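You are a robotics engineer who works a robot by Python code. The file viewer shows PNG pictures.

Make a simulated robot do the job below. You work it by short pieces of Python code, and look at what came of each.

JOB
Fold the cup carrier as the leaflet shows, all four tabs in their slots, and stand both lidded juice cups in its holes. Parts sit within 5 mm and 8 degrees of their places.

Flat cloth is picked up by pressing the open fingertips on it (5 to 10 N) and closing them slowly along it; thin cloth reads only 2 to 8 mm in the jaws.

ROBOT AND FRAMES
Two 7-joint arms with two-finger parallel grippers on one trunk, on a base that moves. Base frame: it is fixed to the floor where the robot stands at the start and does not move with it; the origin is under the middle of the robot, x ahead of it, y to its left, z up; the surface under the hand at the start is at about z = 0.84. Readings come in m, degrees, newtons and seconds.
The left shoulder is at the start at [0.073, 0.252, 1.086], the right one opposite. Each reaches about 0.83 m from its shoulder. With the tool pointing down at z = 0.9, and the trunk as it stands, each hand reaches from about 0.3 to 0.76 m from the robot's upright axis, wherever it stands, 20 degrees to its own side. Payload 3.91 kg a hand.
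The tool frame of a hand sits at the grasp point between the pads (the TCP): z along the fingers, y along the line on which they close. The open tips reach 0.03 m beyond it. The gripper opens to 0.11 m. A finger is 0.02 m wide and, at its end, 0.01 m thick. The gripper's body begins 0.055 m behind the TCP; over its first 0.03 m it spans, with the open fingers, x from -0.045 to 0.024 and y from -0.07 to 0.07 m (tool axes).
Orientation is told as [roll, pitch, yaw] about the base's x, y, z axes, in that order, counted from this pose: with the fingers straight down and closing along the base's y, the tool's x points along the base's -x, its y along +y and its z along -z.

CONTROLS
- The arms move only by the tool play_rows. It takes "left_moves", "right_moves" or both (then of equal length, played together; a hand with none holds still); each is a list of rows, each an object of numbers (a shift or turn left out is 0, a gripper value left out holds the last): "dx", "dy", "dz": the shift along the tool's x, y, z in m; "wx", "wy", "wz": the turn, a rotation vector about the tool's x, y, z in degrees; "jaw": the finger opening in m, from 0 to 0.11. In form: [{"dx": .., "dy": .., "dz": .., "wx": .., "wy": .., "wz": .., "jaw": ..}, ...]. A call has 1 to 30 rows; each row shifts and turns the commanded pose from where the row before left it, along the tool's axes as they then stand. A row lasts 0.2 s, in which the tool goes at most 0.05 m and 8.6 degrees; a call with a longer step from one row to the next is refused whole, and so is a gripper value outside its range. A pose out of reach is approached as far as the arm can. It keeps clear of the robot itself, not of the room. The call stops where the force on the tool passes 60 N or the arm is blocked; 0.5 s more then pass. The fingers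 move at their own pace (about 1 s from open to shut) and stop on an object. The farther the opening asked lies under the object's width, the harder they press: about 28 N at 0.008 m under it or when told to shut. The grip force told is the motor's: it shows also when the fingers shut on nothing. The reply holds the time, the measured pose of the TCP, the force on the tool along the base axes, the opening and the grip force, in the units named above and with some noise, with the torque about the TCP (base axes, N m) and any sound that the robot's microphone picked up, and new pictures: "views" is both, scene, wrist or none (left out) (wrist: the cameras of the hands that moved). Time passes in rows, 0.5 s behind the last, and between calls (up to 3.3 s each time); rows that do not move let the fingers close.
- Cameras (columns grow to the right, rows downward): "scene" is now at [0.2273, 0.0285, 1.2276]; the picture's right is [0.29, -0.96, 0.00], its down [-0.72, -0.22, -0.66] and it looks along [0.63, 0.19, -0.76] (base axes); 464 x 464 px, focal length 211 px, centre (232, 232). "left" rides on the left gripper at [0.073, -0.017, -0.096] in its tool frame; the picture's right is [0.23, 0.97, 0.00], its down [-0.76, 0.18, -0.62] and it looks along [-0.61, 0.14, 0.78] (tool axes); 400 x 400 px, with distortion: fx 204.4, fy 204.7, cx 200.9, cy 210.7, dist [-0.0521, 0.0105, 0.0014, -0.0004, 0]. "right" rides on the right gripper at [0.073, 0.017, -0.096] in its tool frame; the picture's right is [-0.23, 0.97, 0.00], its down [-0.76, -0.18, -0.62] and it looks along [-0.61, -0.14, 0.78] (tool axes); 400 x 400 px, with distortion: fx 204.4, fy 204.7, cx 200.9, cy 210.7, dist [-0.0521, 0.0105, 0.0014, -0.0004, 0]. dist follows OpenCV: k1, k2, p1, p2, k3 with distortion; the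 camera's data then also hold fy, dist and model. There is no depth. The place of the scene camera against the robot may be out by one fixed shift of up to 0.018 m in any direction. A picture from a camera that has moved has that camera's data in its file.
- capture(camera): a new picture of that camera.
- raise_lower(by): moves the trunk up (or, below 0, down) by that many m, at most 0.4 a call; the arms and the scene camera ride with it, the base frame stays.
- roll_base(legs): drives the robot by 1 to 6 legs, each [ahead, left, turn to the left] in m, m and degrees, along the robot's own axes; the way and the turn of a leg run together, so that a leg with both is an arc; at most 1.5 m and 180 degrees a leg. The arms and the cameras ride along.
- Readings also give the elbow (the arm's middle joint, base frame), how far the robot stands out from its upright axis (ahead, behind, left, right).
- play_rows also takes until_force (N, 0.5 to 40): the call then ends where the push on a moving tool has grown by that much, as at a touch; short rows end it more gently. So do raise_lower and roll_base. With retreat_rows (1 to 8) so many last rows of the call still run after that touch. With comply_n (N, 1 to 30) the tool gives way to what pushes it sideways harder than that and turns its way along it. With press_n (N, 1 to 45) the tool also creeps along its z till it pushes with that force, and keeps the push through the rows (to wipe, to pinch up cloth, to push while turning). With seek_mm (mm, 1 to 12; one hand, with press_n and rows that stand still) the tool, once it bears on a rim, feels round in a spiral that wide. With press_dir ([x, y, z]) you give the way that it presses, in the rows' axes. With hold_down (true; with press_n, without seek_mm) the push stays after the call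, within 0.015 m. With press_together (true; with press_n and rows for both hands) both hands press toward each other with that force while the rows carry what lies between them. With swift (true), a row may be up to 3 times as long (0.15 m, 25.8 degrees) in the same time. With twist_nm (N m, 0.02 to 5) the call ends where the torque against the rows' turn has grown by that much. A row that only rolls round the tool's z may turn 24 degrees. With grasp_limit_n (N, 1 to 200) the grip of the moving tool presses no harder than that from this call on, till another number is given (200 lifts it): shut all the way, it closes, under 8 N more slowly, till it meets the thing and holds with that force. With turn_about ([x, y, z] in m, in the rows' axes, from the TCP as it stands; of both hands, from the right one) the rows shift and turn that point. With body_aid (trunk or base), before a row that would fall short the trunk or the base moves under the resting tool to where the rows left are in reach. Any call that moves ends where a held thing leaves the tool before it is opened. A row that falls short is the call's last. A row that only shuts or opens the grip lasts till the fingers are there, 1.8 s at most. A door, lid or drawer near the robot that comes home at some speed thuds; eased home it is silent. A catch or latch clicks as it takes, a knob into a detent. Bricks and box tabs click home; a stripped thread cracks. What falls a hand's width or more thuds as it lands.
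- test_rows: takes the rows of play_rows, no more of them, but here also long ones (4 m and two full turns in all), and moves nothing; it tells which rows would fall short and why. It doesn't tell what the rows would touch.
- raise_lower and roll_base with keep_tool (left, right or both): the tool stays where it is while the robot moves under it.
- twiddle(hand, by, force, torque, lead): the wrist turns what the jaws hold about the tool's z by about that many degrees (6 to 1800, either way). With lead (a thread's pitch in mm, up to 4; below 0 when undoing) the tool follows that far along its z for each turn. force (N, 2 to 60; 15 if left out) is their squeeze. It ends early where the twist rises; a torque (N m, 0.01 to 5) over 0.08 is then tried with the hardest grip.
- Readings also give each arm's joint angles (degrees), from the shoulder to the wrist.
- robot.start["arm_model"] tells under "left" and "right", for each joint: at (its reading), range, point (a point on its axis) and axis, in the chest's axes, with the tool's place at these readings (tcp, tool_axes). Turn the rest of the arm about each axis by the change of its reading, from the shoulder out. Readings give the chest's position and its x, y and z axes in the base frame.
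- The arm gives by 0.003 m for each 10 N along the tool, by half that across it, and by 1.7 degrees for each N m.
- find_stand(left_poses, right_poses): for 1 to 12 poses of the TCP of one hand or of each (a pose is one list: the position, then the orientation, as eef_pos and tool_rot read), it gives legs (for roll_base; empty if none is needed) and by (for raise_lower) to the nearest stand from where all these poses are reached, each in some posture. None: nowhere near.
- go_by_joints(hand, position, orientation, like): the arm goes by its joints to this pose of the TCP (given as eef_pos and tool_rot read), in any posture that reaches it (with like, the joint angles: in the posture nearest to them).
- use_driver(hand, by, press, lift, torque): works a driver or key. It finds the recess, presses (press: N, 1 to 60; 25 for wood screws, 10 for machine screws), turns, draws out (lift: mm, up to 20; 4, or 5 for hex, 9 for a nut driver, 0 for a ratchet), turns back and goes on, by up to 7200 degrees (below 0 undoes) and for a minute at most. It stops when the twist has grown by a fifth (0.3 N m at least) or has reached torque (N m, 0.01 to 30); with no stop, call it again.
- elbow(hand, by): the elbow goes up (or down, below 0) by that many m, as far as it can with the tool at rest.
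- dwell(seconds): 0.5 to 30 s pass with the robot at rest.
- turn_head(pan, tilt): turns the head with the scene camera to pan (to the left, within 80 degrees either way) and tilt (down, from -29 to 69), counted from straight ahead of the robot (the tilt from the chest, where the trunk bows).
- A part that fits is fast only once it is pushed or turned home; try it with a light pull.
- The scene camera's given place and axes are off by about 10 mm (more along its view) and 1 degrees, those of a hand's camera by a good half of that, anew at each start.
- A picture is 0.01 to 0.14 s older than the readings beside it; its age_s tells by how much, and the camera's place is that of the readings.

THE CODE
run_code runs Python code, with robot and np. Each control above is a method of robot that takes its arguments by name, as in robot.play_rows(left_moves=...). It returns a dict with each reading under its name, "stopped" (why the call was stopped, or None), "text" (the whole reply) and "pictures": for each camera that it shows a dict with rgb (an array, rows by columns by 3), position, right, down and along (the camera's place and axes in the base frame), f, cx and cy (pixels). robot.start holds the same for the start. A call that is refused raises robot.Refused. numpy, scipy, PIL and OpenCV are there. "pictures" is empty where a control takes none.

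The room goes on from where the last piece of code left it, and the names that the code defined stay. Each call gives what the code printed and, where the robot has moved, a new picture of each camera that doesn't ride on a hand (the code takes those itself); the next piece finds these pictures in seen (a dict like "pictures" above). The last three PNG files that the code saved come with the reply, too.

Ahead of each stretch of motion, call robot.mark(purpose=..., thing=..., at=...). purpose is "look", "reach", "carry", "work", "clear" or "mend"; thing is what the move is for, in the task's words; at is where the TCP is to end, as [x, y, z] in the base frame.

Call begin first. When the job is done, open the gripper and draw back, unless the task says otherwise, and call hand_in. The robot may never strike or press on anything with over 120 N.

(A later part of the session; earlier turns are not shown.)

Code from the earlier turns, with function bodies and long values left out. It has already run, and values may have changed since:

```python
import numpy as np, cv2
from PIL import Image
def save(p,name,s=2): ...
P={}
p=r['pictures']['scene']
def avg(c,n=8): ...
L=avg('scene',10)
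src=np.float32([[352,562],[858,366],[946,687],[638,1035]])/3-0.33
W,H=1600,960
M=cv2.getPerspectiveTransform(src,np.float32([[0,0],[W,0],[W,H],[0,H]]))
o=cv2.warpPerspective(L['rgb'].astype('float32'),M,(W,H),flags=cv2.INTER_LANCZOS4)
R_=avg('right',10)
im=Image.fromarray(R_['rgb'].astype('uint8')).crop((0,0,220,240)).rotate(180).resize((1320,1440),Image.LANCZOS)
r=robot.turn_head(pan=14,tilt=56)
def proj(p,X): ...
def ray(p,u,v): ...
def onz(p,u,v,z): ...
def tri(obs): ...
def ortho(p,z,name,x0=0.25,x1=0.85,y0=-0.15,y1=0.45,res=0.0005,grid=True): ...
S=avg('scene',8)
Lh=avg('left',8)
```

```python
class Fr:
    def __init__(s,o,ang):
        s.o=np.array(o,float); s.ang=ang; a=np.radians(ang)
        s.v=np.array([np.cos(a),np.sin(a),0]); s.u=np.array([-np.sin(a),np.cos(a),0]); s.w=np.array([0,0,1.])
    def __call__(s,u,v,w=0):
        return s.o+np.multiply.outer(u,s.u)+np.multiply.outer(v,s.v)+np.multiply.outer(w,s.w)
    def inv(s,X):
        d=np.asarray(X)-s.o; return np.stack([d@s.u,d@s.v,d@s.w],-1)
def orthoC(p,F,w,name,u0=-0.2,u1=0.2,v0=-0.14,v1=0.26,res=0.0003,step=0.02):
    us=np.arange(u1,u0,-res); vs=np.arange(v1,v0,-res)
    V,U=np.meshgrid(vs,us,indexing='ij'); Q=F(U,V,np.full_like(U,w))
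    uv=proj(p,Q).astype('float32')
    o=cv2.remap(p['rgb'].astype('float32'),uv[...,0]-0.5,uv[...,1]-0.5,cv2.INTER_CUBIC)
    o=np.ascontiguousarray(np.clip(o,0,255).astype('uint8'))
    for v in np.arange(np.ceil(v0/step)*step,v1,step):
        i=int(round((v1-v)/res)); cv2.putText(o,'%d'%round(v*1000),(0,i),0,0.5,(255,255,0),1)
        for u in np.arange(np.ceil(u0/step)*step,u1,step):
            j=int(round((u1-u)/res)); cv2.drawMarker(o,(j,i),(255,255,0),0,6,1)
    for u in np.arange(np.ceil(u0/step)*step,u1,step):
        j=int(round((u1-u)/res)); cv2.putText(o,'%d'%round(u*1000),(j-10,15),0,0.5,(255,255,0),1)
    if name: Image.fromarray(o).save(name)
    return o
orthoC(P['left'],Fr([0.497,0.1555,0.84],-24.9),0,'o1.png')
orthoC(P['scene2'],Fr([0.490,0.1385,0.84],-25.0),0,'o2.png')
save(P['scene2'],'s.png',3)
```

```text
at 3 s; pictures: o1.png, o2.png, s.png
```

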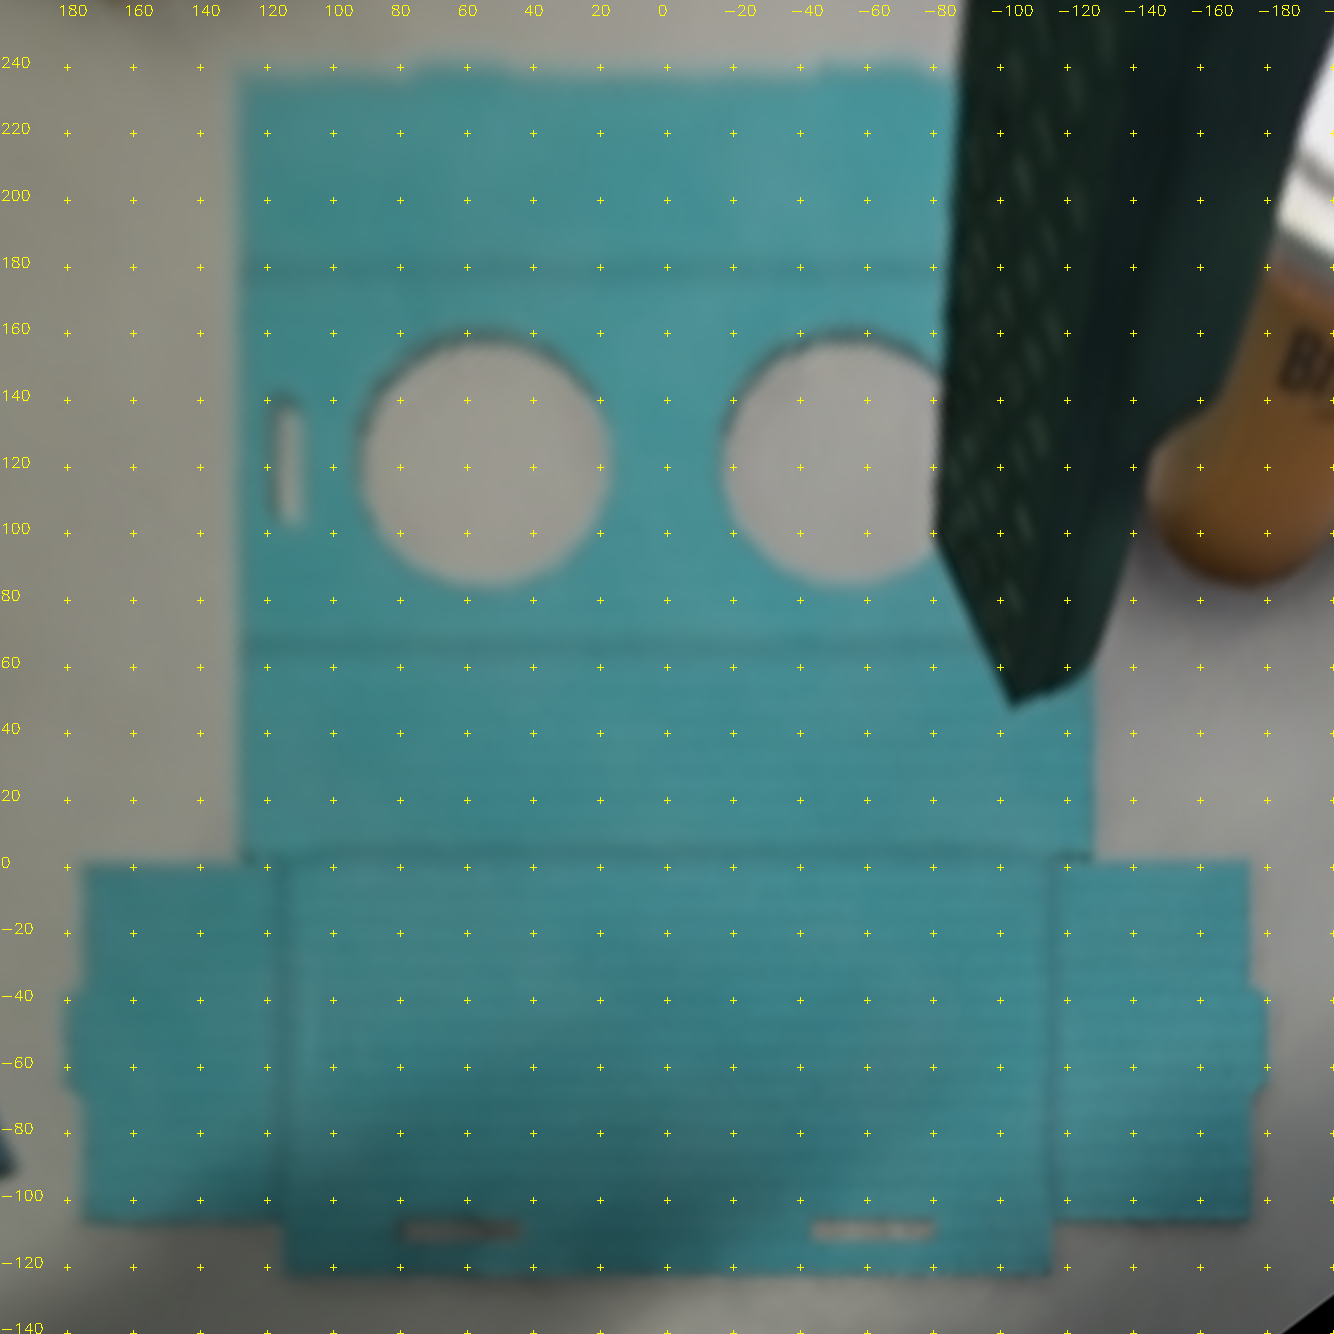

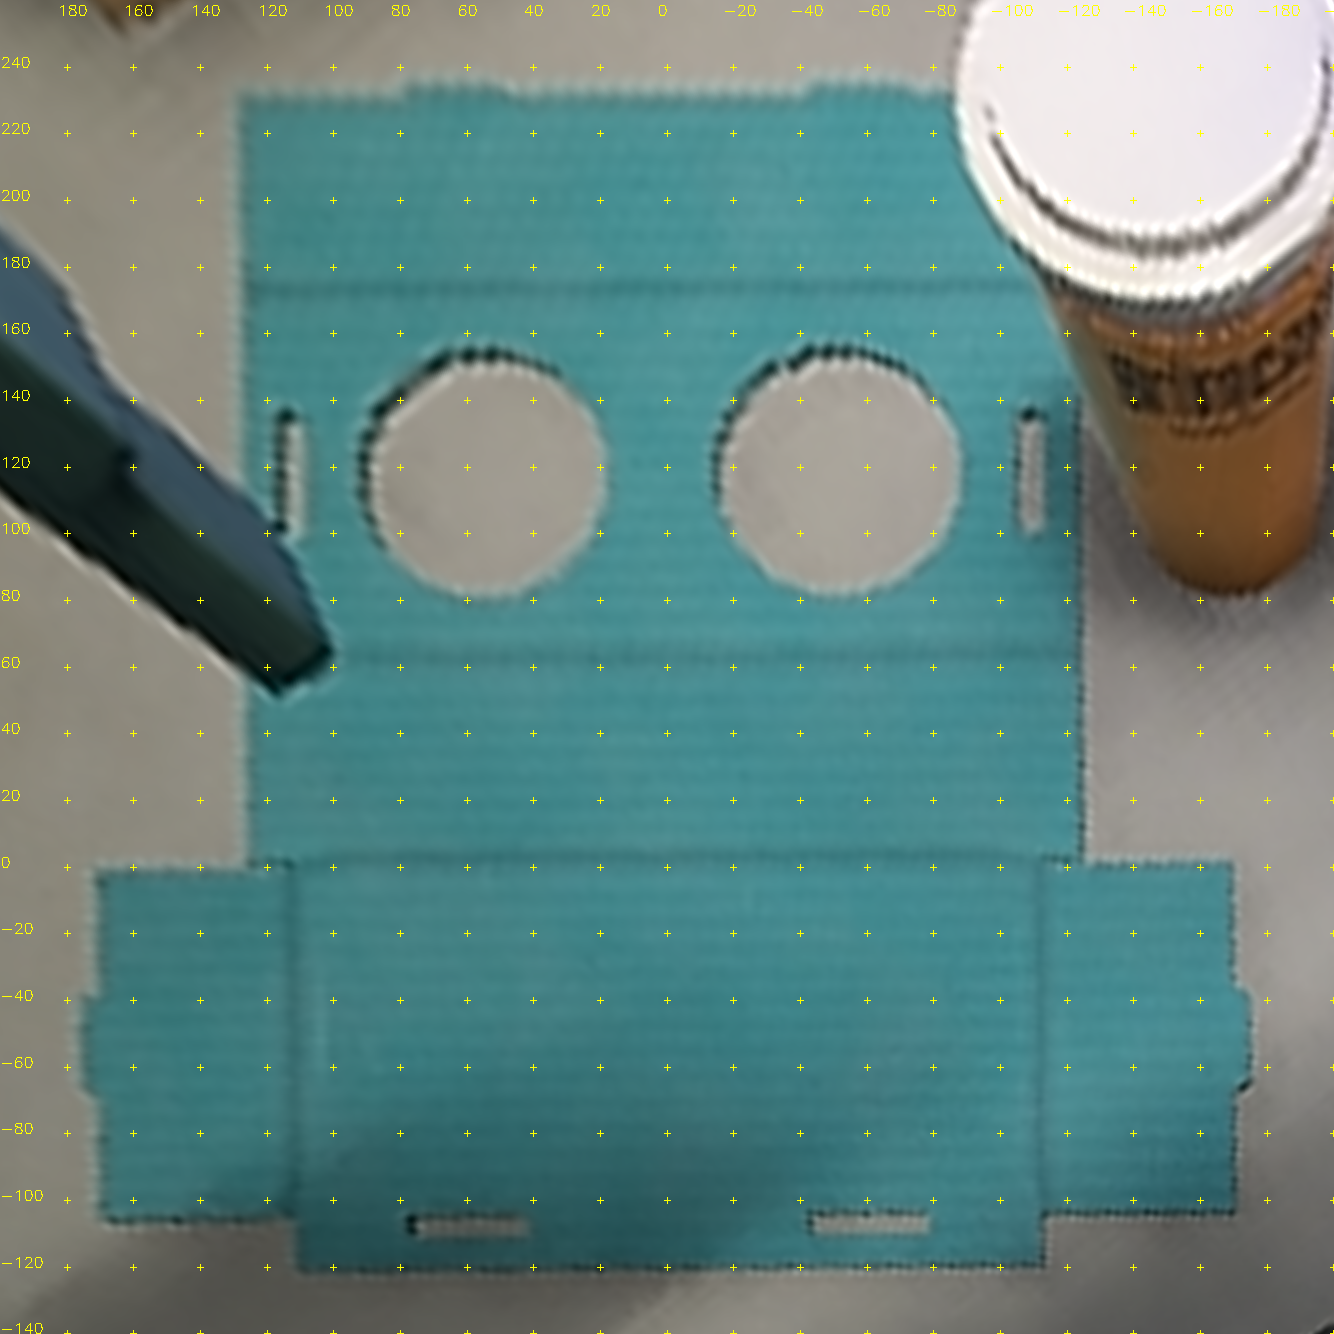

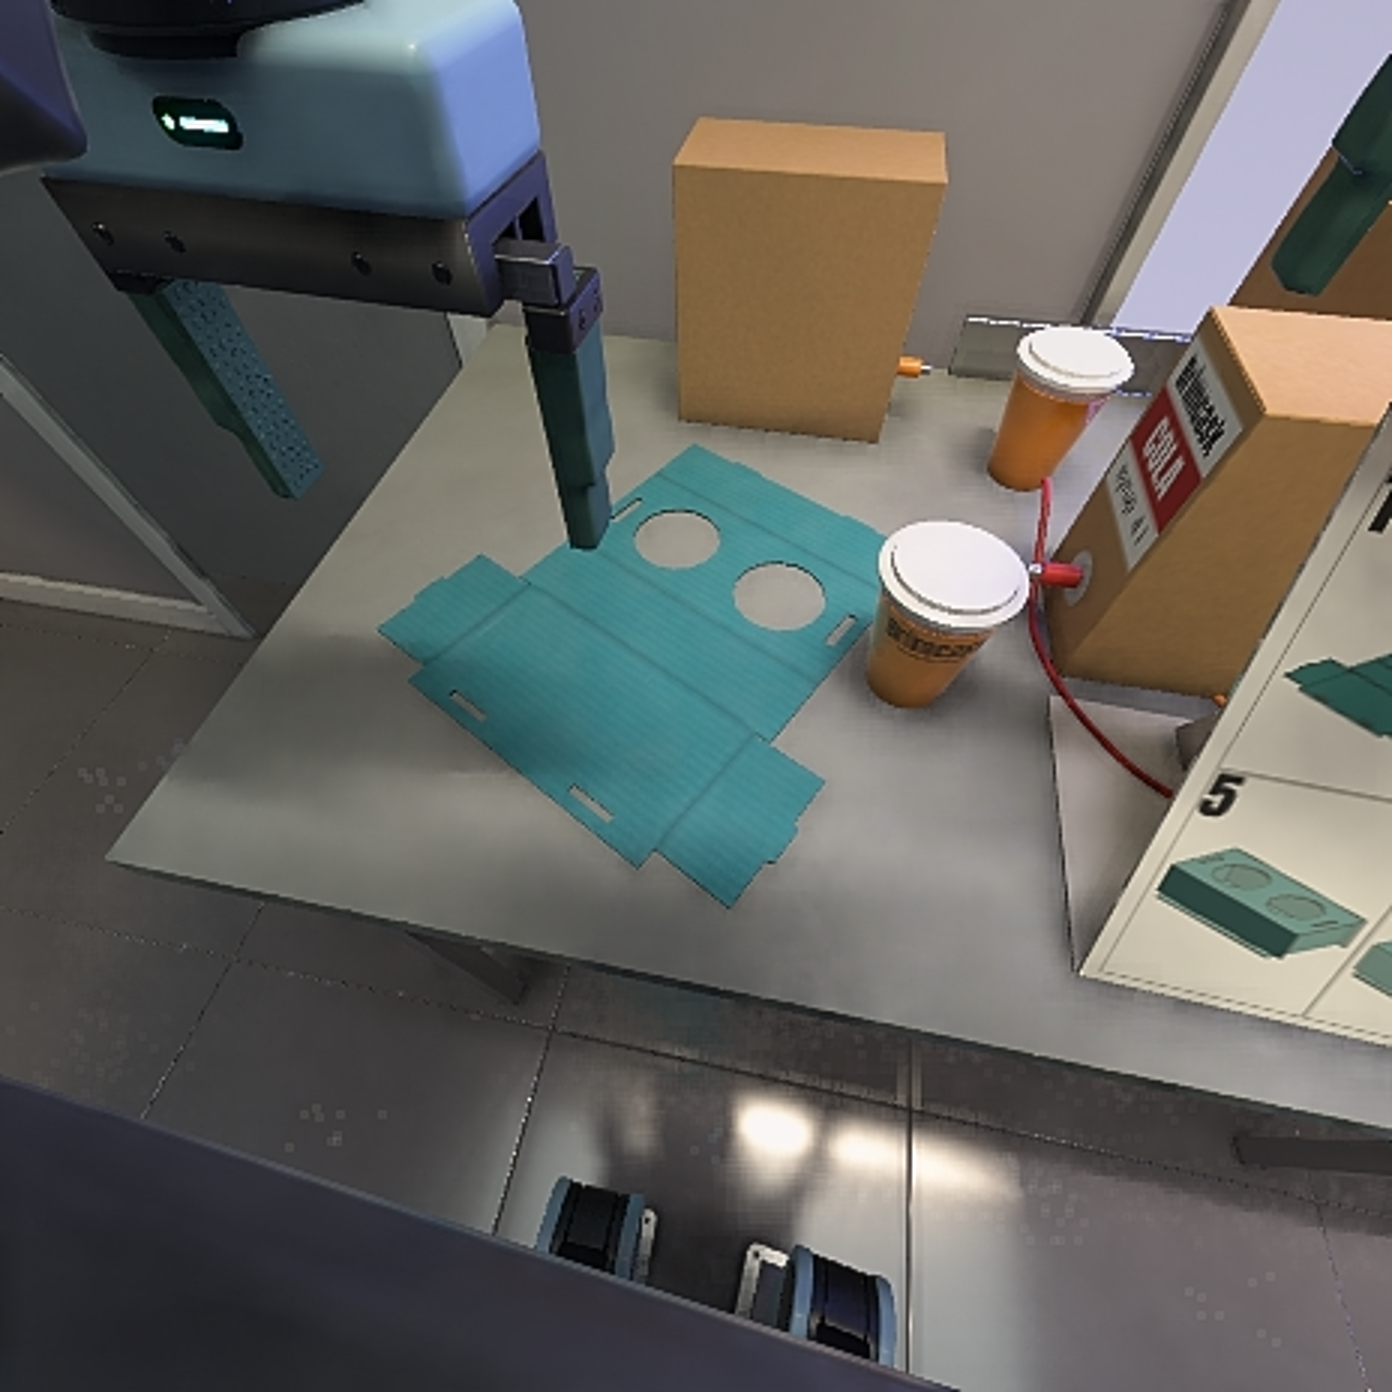

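```python
from scipy.spatial.transform import Rotation as Rot, Slerp
R0=np.diag([-1.,1,-1])
def RofRPY(rpy): return Rot.from_euler('xyz',rpy,degrees=True).as_matrix()@R0
def RPY(R): return Rot.from_matrix(R@R0.T).as_euler('xyz',degrees=True)
ST=dict(r)
def pose(h,st=None):
    st=st or ST; return np.array(st[h+'_eef_pos'],float),RofRPY(st[h+'_tool_rot'])
print(ST['left_eef_pos'],ST['right_eef_pos'],ST['left_tool_rot'])
def draw(p,lines,name,s=3,crop=None,col=(255,0,0)):
    im=cv2.resize(np.clip(p['rgb'],0,255).astype('uint8'),None,fx=s,fy=s,interpolation=cv2.INTER_CUBIC)
    for ln in lines:
        ln=np.array(ln,float)
        if len(ln)>1:
            ln=np.concatenate([np.linspace(a,b,6) for a,b in zip(ln[:-1],ln[1:])])
        if ((ln-p['position'])@p['along']).min()<0.02: continue
        uv=proj(p,ln)*s-0.5
        if len(ln)==1: cv2.circle(im,tuple(int(x) for x in uv[0]),3,col,1)
        else: cv2.polylines(im,[np.round(uv*16).astype(np.int32)],False,col,1,cv2.LINE_AA,4)
    if crop: im=im[crop[1]*s:crop[3]*s,crop[0]*s:crop[2]*s]
    if name: Image.fromarray(im).save(name)
    return im
def fingers(h,st=None):
    st=st or ST; t,R=pose(h,st); w=st[h+'_gripper_width']/2; out=[]
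    for sg in (1,-1):
        out.append([t+R@np.array(q) for q in [(0.01,sg*w,-0.05),(0.01,sg*w,0.03),(-0.01,sg*w,0.03),(-0.01,sg*w,-0.05)]])
        out.append([t+R@np.array(q) for q in [(0.01,sg*w,0.03),(0.01,sg*(w+0.01),0.03),(-0.01,sg*(w+0.01),0.03),(-0.01,sg*w,0.03)]])
    return out
draw(P['left'],fingers('left'),'a.png',4,(0,100,400,330))
draw(P['right'],fingers('right'),'b.png',4,(0,100,400,330))
draw(P['scene2'],fingers('left')+fingers('right'),'c.png',4,(0,0,464,230))
```

```text
[0.3912, 0.1822, 1.089] [0.4781, -0.1469, 1.159] [0.1, 0.0, 0.1]
at 3 s; pictures: a.png, b.png, c.png
```

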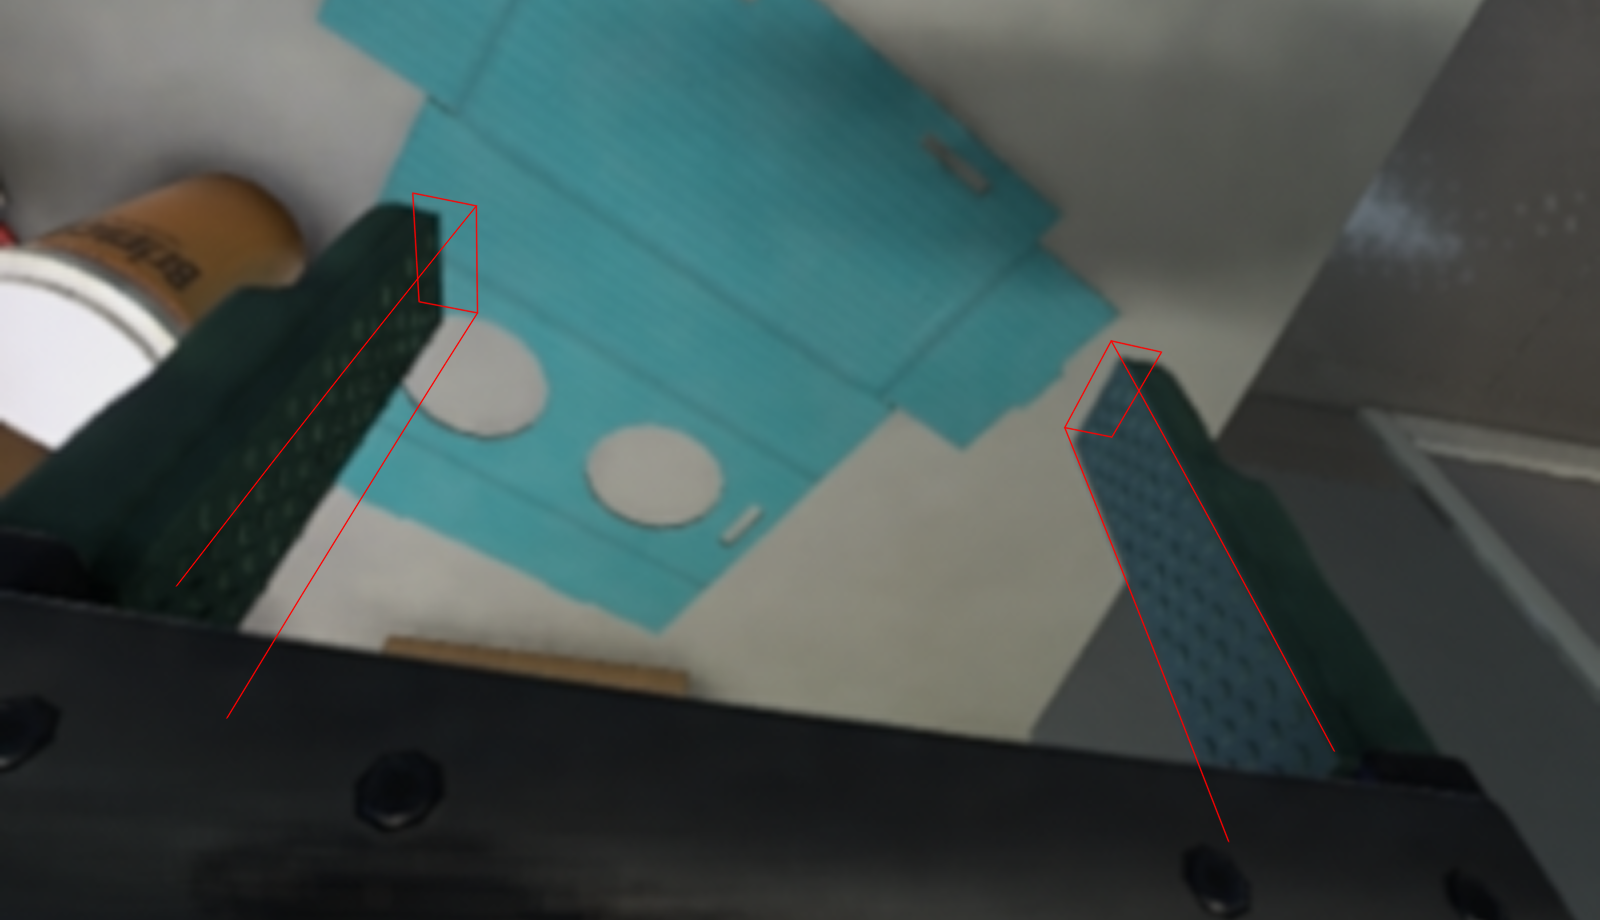

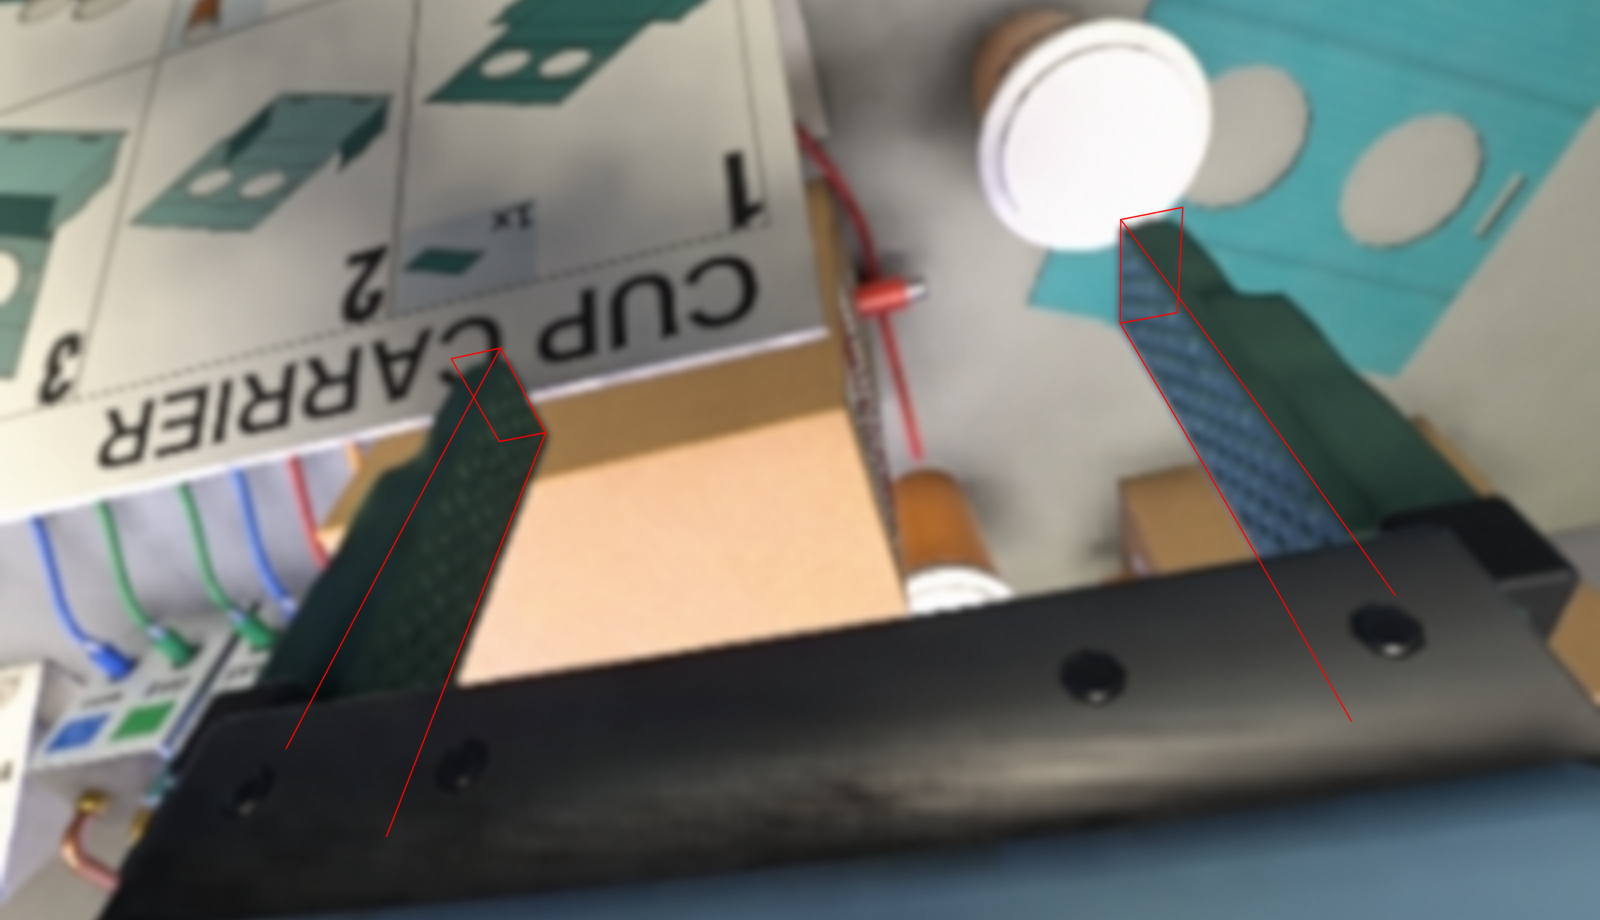

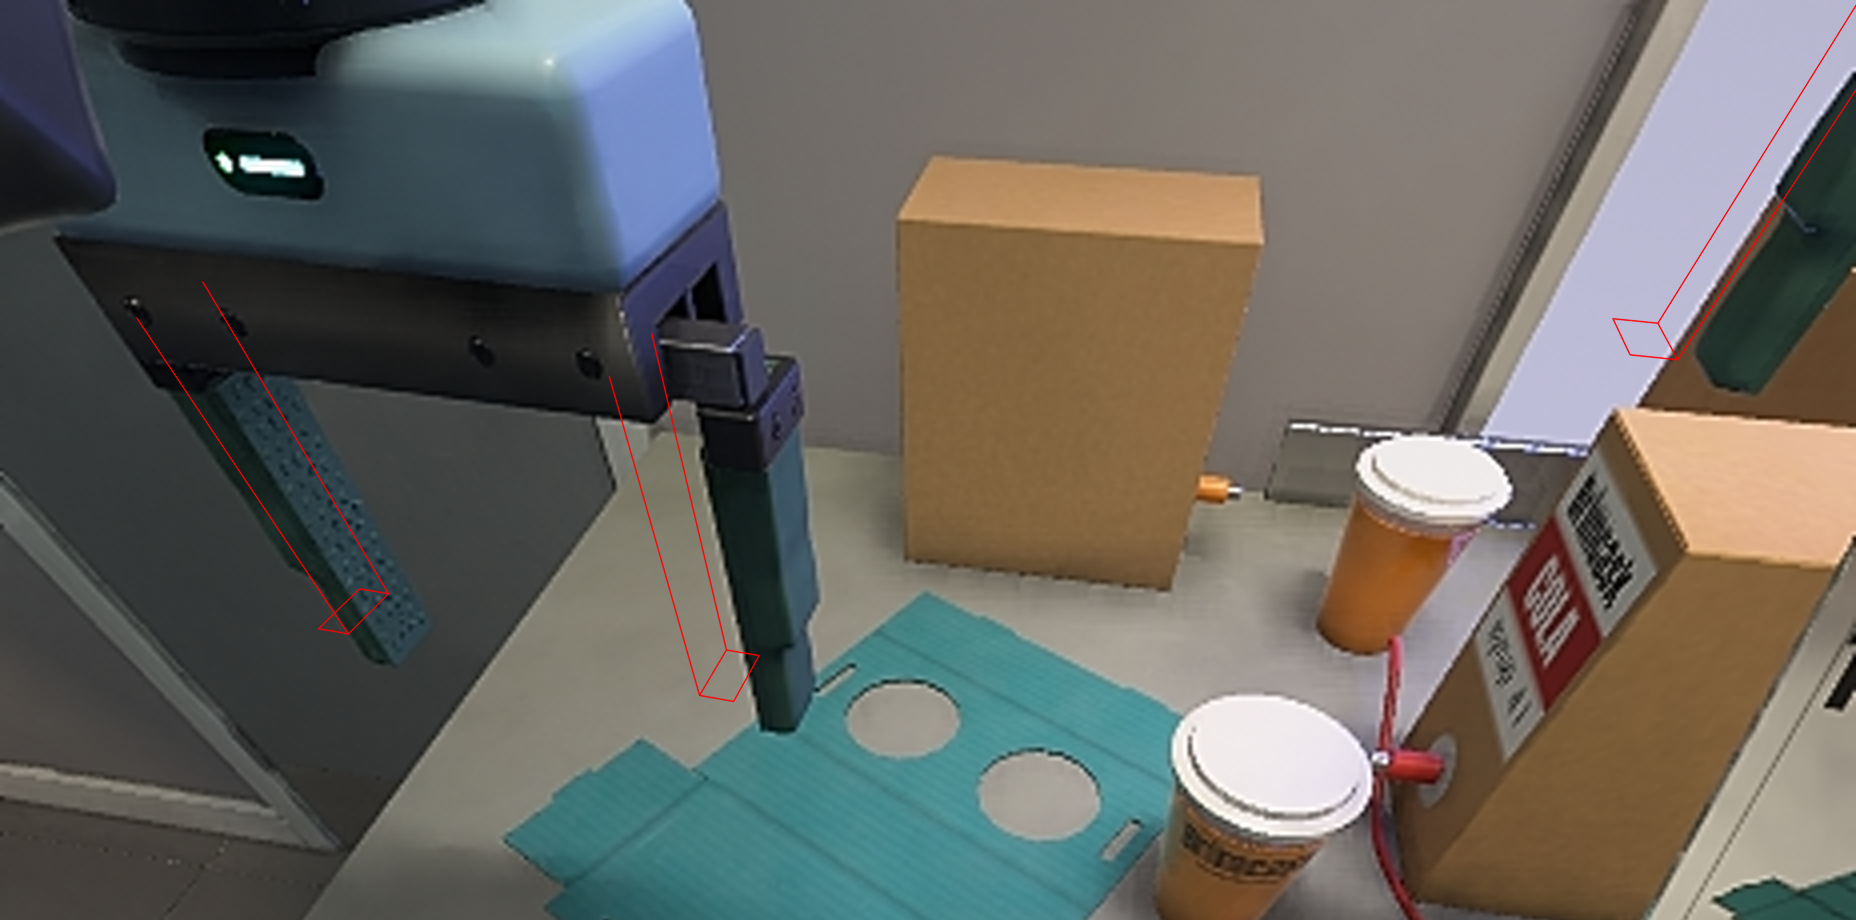

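```python
from scipy.optimize import least_squares
# carrier dims (u left, v away, origin: middle of back crease)
D=dict(a=0.114,e=0.059,tab=0.005,fv0=-0.110,fv1=-0.002,fr=-0.1245,b=0.127,h=0.0625,t=0.1125,fw=0.058,ft=0.004,hu=0.054,hr=0.0378)
def corr(p,c,cam):
    q=dict(p); B=np.stack([p['right'],p['down'],p['along']],1)
    U,_,Vt=np.linalg.svd(B); B=U@Vt
    q['position']=p['position']+B@c[:3]+(c[6:9] if cam=='scene' else 0)
    B=B@Rot.from_rotvec(c[3:6]).as_matrix(); q['right'],q['down'],q['along']=B.T; return q
FL=Fr([0.497,0.1555,0.84],-24.9); FS=Fr([0.490,0.1385,0.84],-25.0)
def o2(p,F,j,i): return proj(p,F(0.2-j*0.0003,0.26-i*0.0003,0))
def o1(p,j,i): return proj(p,np.array([0.85-i*0.0005,0.45-j*0.0005,0.84]))
feat={ # name:(left, scene, right)
 'Lf_back':((82,862),(97,871),None),'Lf_front':((82,1224),(101,1219),None),'fl_L':((283,1277),(297,1270),None),'fl_R':((1053,1274),(1044,1266),None),
 'Rf_front':((1251,1221),(1236,1211),None),'Rf_back':((1251,860),(1233,862),(906,842)),'farL':((236,76),(238,96),(565,180)),
 'holeL':((484,456),(484,472),(600,443)),'holeR':((847,456),(838,472),(791,531)),'c2L':((239,648),None,(428,484)),'c3L':((237,271),(241,290),(519,287)),
 'c2R':(None,(1082,657),(877,690)),'farR':(None,None,(1016,385)),'c1R':((1094,856),(1083,859),(824,802))}
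def fpos(d):
    return {'Lf_back':(d['a']+d['e'],d['fv1']),'Lf_front':(d['a']+d['e'],d['fv0']),'fl_L':(d['a'],d['fr']),'fl_R':(-d['a'],d['fr']),
    'Rf_front':(-d['a']-d['e'],d['fv0']),'Rf_back':(-d['a']-d['e'],d['fv1']),'farL':(d['b'],d['h']+d['t']+d['fw']),'farR':(-d['b'],d['h']+d['t']+d['fw']),
    'holeL':(d['hu'],d['h']+d['t']/2),'holeR':(-d['hu'],d['h']+d['t']/2),'c2L':(d['b'],d['h']),'c2R':(-d['b'],d['h']),'c3L':(d['b'],d['h']+d['t']),'c1R':(-d['b'],0)}
obs=[]
for n,(a,b,c) in feat.items():
    if a: obs.append(('left',P['left'],n,o2(P['left'],FL,*a)))
    if b: obs.append(('scene',P['scene2'],n,o2(P['scene2'],FS,*b)))
    if c: obs.append(('right',P['right'],n,o1(P['right'],*c)))
tl,Rl=pose('left'); tr,Rr=pose('right')
def px(x,y,y0): return np.array([x/4,y/4+y0])
fo=[('left',P['left'],tl+Rl@np.array([0.01,-0.055,0.03]),px(440,213,100)),('left',P['left'],tl+Rl@np.array([-0.01,-0.055,0.03]),px(442,320,100)),
    ('left',P['left'],tl+Rl@np.array([0.01,0.055,0.03]),px(1122,356,100)),('left',P['left'],tl+Rl@np.array([-0.01,0.055,0.03]),px(1075,443,100)),
    ('right',P['right'],tr+Rr@np.array([0.01,-0.055,0.03]),px(500,352,100)),('right',P['right'],tr+Rr@np.array([-0.01,-0.055,0.03]),px(547,437,100)),
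    ('right',P['right'],tr+Rr@np.array([0.01,0.055,0.03]),px(1121,224,100)),('right',P['right'],tr+Rr@np.array([-0.01,0.055,0.03]),px(1120,327,100)),
    ('scene',P['scene2'],tl+Rl@np.array([0.01,0.055,0.03]),px(398,667,0)),('scene',P['scene2'],tl+Rl@np.array([-0.01,0.055,0.03]),px(434,626,0)),
    ('scene',P['scene2'],tl+Rl@np.array([0.01,-0.055,0.03]),px(760,730,0)),('scene',P['scene2'],tr+Rr@np.array([0.01,0.055,0.03]),px(1750,394,0))]
keys=['a','e','fv0','fv1','fr','b','h','t','fw','hu']
def unpack(x):
    C={'left':x[0:6],'right':x[6:12],'scene':x[12:21]}; F=Fr(x[21:24],x[24]); d=dict(D); d.update(zip(keys,x[25:])); return C,F,d
def res(x):
    C,F,d=unpack(x); fp=fpos(d); o=[]
    for cam,p,n,uv in obs: o+=list((proj(corr(p,C[cam],cam),F(*fp[n],0.))-uv)/0.4)
    for cam,p,X,uv in fo: o+=list((proj(corr(p,C[cam],cam),X)-uv)/0.7)
    for cam in ('left','right'): o+=list(C[cam][:3]/0.004)+list(C[cam][3:]/0.008)
    o+=list(C['scene'][:3]/0.007)+list(C['scene'][3:6]/0.012)+list(C['scene'][6:]/0.008)+[(x[23]-0.843)/0.005]
    return np.array(o)
x0=np.r_[np.zeros(21),0.498,0.155,0.843,-25,[D[k] for k in keys]]
s=least_squares(res,x0,x_scale=np.r_[np.ones(24)*0.01,1,np.ones(10)*0.01]); CAL,F0,d=unpack(s.x)
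np.set_printoptions(precision=4,suppress=True,linewidth=150)
print(CAL,F0.o,F0.ang,{k:round(v,4) for k,v in d.items()},np.sqrt(np.mean(s.fun**2)))
D=d
Sc=corr(P['scene2'],CAL['scene'],'scene'); Rc=corr(P['right'],CAL['right'],'right'); Lc=corr(P['left'],CAL['left'],'left'); Lf=corr(P['leaf'],CAL['scene'],'scene')
print('lid',tri([(Rc,1095/4,134/4+100),(Sc,1272/4,762/4)]))
print('leaf top',tri([(Rc,828/4,330/4+100),(Lf,352/3,562/3)]),'bottom',tri([(Sc,1080/3,975/3),(Lf,638/3,1035/3)]))
print('cola corner',tri([(Rc,843/4,408/4+100),(Sc,1688/4,552/4)]))
print('far lid',tri([(Sc,1433/4,476/4),(Lf,235/3,615/3)]))
zt=F0.o[2]-0.003
for n,uv in dict(boxL=(680/3,418/3),boxR=(878/3,442/3),colaNear=(1068/3,676/3),farcup=(1020/3,491/3),nearcup=(897/3,708/3),tabcorner=(107/3,858/3),tabedge=(1390/3,1125/3)).items(): print(n,onz(Sc,*uv,zt))
print('leg',onz(Sc,520/3,1003/3,0),'wheel',onz(Sc,590/3,1180/3,0.1))
```

```text
{'left': array([ 0.002 , -0.0034,  0.0093, -0.0008, -0.0018, -0.0012]), 'right': array([-0.0014,  0.0001, -0.0006,  0.0053,  0.0069,  0.0039]), 'scene': array([-0.0073, -0.005 ,  0.0006, -0.0073,  0.0031,  0.004 ,  0.0033,  0.0107,  0.003 ])} [0.4997 0.1565 0.8369] -24.736856751795244 {'a': np.float64(0.1135), 'e': np.float64(0.0588), 'tab': 0.005, 'fv0': np.float64(-0.1078), 'fv1': np.float64(-0.0012), 'fr': np.float64(-0.1236), 'b': np.float64(0.1261), 'h': np.float64(0.0624), 't': np.float64(0.1107), 'fw': np.float64(0.0583), 'ft': 0.004, 'hu': np.float64(0.0535), 'hr': 0.0378} 0.6191404550546722
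lid (array([ 0.5218, -0.0444,  0.9496]), [array([0.2, 0.1]), array([0.1, 0.2])])
leaf top (array([ 0.4915, -0.1472,  1.1029]), [array([-2.1, -0.3]), array([-1.6,  0.2])]) bottom (array([ 0.3364, -0.1492,  0.8464]), [array([-0. ,  0.8]), array([-0.5, -0.5])])
cola corner (array([ 0.5516, -0.1519,  1.049 ]), [array([-0.3, -0.2]), array([-0.2, -0.2])])
far lid (array([ 0.7829, -0.1333,  0.9486]), [array([-0.2,  1.4]), array([-1., -1.])])
boxL [0.8064 0.1996 0.8339]
boxR [ 0.8142 -0.0031  0.8339]
colaNear [ 0.5582 -0.1654  0.8339]
farcup [ 0.7701 -0.1384  0.8339]
nearcup [ 0.4989 -0.0427  0.8339]
tabcorner [0.2681 0.4316 0.8339]
tabedge [ 0.3045 -0.3021  0.8339]
leg [0.3121 0.3788 0.    ] wheel [0.1165 0.1676 0.1   ]
at 3 s; pictures: none, as the robot has not moved
```

```python
AM=robot.start['arm_model']
def fk(h,q,st=None,shift=np.zeros(3),chest=None):
    st=st or ST; m=AM[h]; R=np.eye(3); t=np.zeros(3); pts=[]
    for i in range(7):
        a=np.array(m['axis'][i]); a=a/np.linalg.norm(a); p=np.array(m['point'][i]); pts.append(R@p+t)
        Ri=Rot.from_rotvec(a*np.radians(q[i]-m['at'][i])).as_matrix()
        t=t+R@(p-Ri@p); R=R@Ri
    C=np.array(st['chest axes']).T; c=np.array(st['chest position'])+shift
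    if chest is not None: c,C=chest
    return c+C@(R@np.array(m['tcp'])+t), C@R@np.array(m['tool_axes']).T, np.array([c+C@p for p in pts])
for h in ('left','right'):
    t,R,pts=fk(h,ST[h+'_joint angles']); print(t,RPY(R),pts[3],pts[5])
def ik(h,t,R,q0,shift=np.zeros(3),ez=None,chest=None):
    rg=np.array(AM[h]['range'],float); q0=np.clip(q0,rg[:,0]+0.1,rg[:,1]-0.1)
    def f(q):
        a,B,pts=fk(h,q,shift=shift,chest=chest)
        o=np.r_[(a-t)*1000,np.degrees(Rot.from_matrix(B@R.T).as_rotvec())*3,(q-q0)*0.01]
        if ez is not None: o=np.r_[o,(pts[3][2]-ez)*10]
        return o
    s=least_squares(f,q0,bounds=(rg[:,0],rg[:,1]),max_nfev=60)
    return s.x,np.linalg.norm(s.fun[:6]),fk(h,s.x,shift=shift,chest=chest)[2]
def ori(F,lean=0,az=0,spin=0):
    # hand leans by `lean` deg toward azimuth az (0: toward the robot (-v), +90: toward left(+u), -90: right); spin about vertical first
    d=-F.v*np.cos(np.radians(az))+F.u*np.sin(np.radians(az))
    return Rot.from_rotvec(np.cross([0,0,1],d)*np.radians(lean)).as_matrix()@RofRPY([0,0,F.ang+spin])
def tcp(tip,R,off=(0,0,0.03)): return np.asarray(tip)-R@np.array(off,float)
F=Fr(F0(0.02,0,0.),F0.ang)
keyp=[('left','hold',F(0.06,-0.085),ori(F)),('right','flapR0',F(-0.15,-0.089),ori(F,3,-90)),('right','flapR1',F(-0.085,-0.089,0.04),ori(F,10,-90)),
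 ('right','hold',F(-0.04,-0.095),ori(F,35,-40,25)),('left','flapL0',F(0.15,-0.089),ori(F,3,90)),('left','web',F(0.108,0.118),ori(F)),('left','web80',F(0.108,0.02,0.116),ori(F,60,0)),
 ('left','behind',F(0.0,0.05,0.17),ori(F,0)),('left','top',F(0.0,-0.08,0.065),ori(F,0)),('right','holdtop',F(-0.095,-0.015,0.065),ori(F,20,-90)),('left','front0',F(0.02,-0.155,0.065),ori(F,20,20)),('left','front1',F(0.02,-0.11,0.02),ori(F,45,0))]
for sh in ([0,0,0],[0,0.15,0]):
    print('base shift',sh)
    for h,n,tip,R in keyp:
        q,e,pts=ik(h,tcp(tip,R),R,np.array(ST[h+'_joint angles']),np.array(sh))
        print(h,n,np.round(tcp(tip,R),3),'err %.1f'%e,np.round(q),'elbow',np.round(pts[3],2),'wrist',np.round(pts[5],2))
```

```text
[0.3923 0.1814 1.0877] [-0.0478  0.0357 -0.0266] [0.3261 0.458  1.1578] [0.3925 0.1815 1.2778]
[ 0.4768 -0.1462  1.1591] [ 0.0302 -0.0444  0.1035] [ 0.3514 -0.3911  1.209 ] [ 0.4766 -0.1463  1.3491]
base shift [0, 0, 0]
left hold [0.456 0.265 0.867] err 0.0 [113.  57. -86. 118.  85. -90.  35.] elbow [0.28 0.52 1.06] wrist [0.46 0.26 1.06]
right flapR0 [0.364 0.074 0.867] err 0.0 [115.   3. -90. 107. -98.  89. -51.] elbow [ 0.41 -0.24  1.05] wrist [0.36 0.07 1.06]
right flapR1 [0.39  0.13  0.906] err 0.0 [119.  -3. -87.  98. -97.  85. -54.] elbow [ 0.4  -0.21  1.08] wrist [0.38 0.1  1.09]
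right hold [0.388 0.174 0.861] err 0.0 [ 117.  -14.  -99.  101. -130.   90.  -62.] elbow [ 0.39 -0.14  1.06] wrist [0.28 0.14 1.02]
left flapL0 [0.491 0.35  0.867] err 0.0 [112.  64. -85. 105.  89. -88.  16.] elbow [0.24 0.54 1.06] wrist [0.49 0.36 1.06]
left web [0.66  0.223 0.867] err 0.0 [118.  25. -89.  58.  88. -88.   8.] elbow [0.39 0.37 1.07] wrist [0.66 0.22 1.06]
left web80 [0.548 0.275 0.968] err 0.0 [109.  75. -81. 127.  48. -39.  46.] elbow [0.18 0.57 1.07] wrist [0.4  0.34 1.06]
left behind [0.553 0.154 1.037] err 0.0 [ 130.   29.  -78.   86.   97. -106.   34.] elbow [0.37 0.39 1.14] wrist [0.55 0.15 1.23]
left top [0.435 0.208 0.932] err 0.0 [118.  50. -80. 121.  93. -98.  47.] elbow [0.31 0.49 1.08] wrist [0.44 0.21 1.12]
right holdtop [0.45  0.085 0.93 ] err 0.0 [ 117.   10.  -82.  103. -101.   80.  -63.] elbow [ 0.41 -0.28  1.07] wrist [0.42 0.03 1.11]
left front0 [0.368 0.265 0.93 ] err 0.0 [117.  80. -80. 144.  88. -75.  40.] elbow [0.16 0.57 1.08] wrist [0.32 0.31 1.11]
left front1 [0.397 0.248 0.878] err 27.5 [ 157.   77. -147.  144.   41.  -39.   60.] elbow [0.16 0.57 1.12] wrist [0.31 0.32 1.01]
base shift [0, 0.15, 0]
left hold [0.456 0.265 0.867] err 0.0 [114.  33. -87. 112.  85. -91.  54.] elbow [0.37 0.56 1.05] wrist [0.46 0.26 1.06]
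right flapR0 [0.364 0.074 0.867] err 0.0 [112.  30. -87. 129. -98.  91. -57.] elbow [ 0.37 -0.24  1.04] wrist [0.36 0.07 1.06]
right flapR1 [0.39  0.13  0.906] err 0.0 [116.  23. -83. 122. -97.  88. -57.] elbow [ 0.39 -0.21  1.06] wrist [0.38 0.1  1.09]
right hold [0.388 0.174 0.861] err 0.0 [ 111.   12.  -96.  129. -137.   97.  -65.] elbow [ 0.4  -0.14  1.02] wrist [0.28 0.14 1.02]
left flapL0 [0.491 0.35  0.867] err 0.0 [113.  45. -85. 108.  87. -89.  38.] elbow [0.33 0.62 1.05] wrist [0.49 0.36 1.06]
left web [0.66  0.223 0.867] err 0.0 [118.   5. -91.  45.  89. -88.  16.] elbow [0.41 0.4  1.07] wrist [0.66 0.22 1.06]
left web80 [0.548 0.275 0.968] err 0.0 [109.  50. -81. 129.  32. -62.  66.] elbow [0.31 0.64 1.04] wrist [0.4  0.34 1.06]
left behind [0.553 0.154 1.037] err 0.0 [ 132.    7.  -81.   70.   97. -103.   40.] elbow [0.4  0.41 1.15] wrist [0.55 0.15 1.23]
left top [0.435 0.208 0.932] err 0.0 [120.  24. -83. 111.  92. -97.  62.] elbow [0.39 0.51 1.09] wrist [0.44 0.21 1.12]
right holdtop [0.45  0.085 0.93 ] err 0.0 [115.  36. -79. 120. -97.  80. -71.] elbow [ 0.36 -0.27  1.06] wrist [0.42 0.03 1.11]
left front0 [0.368 0.265 0.93 ] err 0.0 [114.  45. -78. 142.  77. -86.  72.] elbow [0.33 0.62 1.06] wrist [0.32 0.31 1.11]
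left front1 [0.397 0.248 0.878] err 17.8 [ 129.   37. -116.  144.   33.  -72.   97.] elbow [0.35 0.58 1.12] wrist [0.29 0.29 1.02]
at 3 s; pictures: none, as the robot has not moved
```

```python
robot.mark(purpose="reach",thing="cup carrier",at=[0.41,0.31,1.089])
r=robot.roll_base(legs=[[-0.04,0.24,-15]]); ST=dict(r); print(r['text'])
def cam(c,n=4): return corr(avg(c,n),CAL[c],c)
P['s3']=avg('scene');P['l3']=avg('left');P['r3']=avg('right')
def panels(F,aR=0,aL=0,c1=0,c2=0,c3=0,d=None):
    d=d or D; out={}
    out['floor']=[F(*q,0.) for q in [(d['a'],0),(d['a'],d['fr']),(-d['a'],d['fr']),(-d['a'],0),(d['a'],0)]]
    for n,sg,a in (('fR',-1,aR),('fL',1,aL)):
        a=np.radians(a); m=(d['fv0']+d['fv1'])/2
        out[n]=[F(sg*(d['a']+s*np.cos(a)),v,s*np.sin(a)) for s,v in [(0,d['fv0']),(d['e'],d['fv0']),(d['e'],m-0.016),(d['e']+d['tab'],m-0.014),(d['e']+d['tab'],m+0.014),(d['e'],m+0.016),(d['e'],d['fv1']),(0,d['fv1'])]]
    o=np.zeros(2); A=0
    for n,L,c in (('back',d['h'],c1),('top',d['t'],c2),('front',d['fw'],c3)):
        A+=np.radians(c); e=np.array([np.cos(A),np.sin(A)]); G=lambda u,s:F(u,*(o+e*s))
        out[n]=[G(d['b'],0),G(d['b'],L),G(-d['b'],L),G(-d['b'],0),G(d['b'],0)]
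        if n=='top':
            for sg in (1,-1):
                out['hole%d'%sg]=[G(sg*d['hu']+d['hr']*np.cos(t),L/2+d['hr']*np.sin(t)) for t in np.linspace(0,2*np.pi,25)]
                out['slot%d'%sg]=[G(sg*u,L/2+s) for u,s in [(0.108,-0.019),(0.1165,-0.019),(0.1165,0.019),(0.108,0.019),(0.108,-0.019)]]
        if n=='front':
            for sg in (1,-1): out['tab%d'%sg]=[G(sg*u,L+s) for u,s in [(0.045,0),(0.047,d['ft']),(0.075,d['ft']),(0.077,0)]]
        o=o+e*L
    for sg in (1,-1): out['fslot%d'%sg]=[F(sg*u,v,0.) for u,v in [(0.042,-0.107),(0.08,-0.107),(0.08,-0.114),(0.042,-0.114),(0.042,-0.107)]]
    return out
ln=list(panels(F0).values())
for c,k in (('scene','s3'),('left','l3'),('right','r3')): draw(corr(P[k],CAL[c],c),ln+fingers('left')+fingers('right'),k+'.png',3)
```

```text
time: 6.5
left_eef_pos: [0.4171, 0.3116, 1.0886]
left_tool_rot: [-0.1, 0.1, -14.8]
left_force: [0.1, 0.6, 0.3]
left_torque: [0.02, -0.02, 0.01]
left_gripper_width: 0.1101
left_grip_force: 0.0
left_joint angles: [134.4, 43.0, -69.2, 118.6, 114.6, -110.6, 82.0]
left_elbow: [0.422, 0.5968, 1.1593]
right_eef_pos: [0.4151, -0.026, 1.1583]
right_tool_rot: [0.0, 0.0, -15.0]
right_force: [0.1, 0.3, 0.3]
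right_torque: [0.01, -0.03, 0.03]
right_gripper_width: 0.11
right_grip_force: 0.2
right_joint angles: [143.2, 29.5, -74.6, 90.6, -68.2, 115.0, -111.4]
right_elbow: [0.2292, -0.2322, 1.2086]
trunk travel left (down, up): [-0.35, 0.164]
robot x, y, heading: [-0.0075, 0.2387, -14.8]
stands out: [0.525, 0.306, 0.532, 0.465]
chest position: [0.0448, 0.2239, 1.0965]
chest axes: [[0.8304, -0.2219, -0.5111], [0.2581, 0.9661, -0.0002], [0.4938, -0.1317, 0.8595]]
head pan, tilt: [14.0, 56.0]
at 6 s; pictures: scene, s3.png, l3.png, r3.png
```

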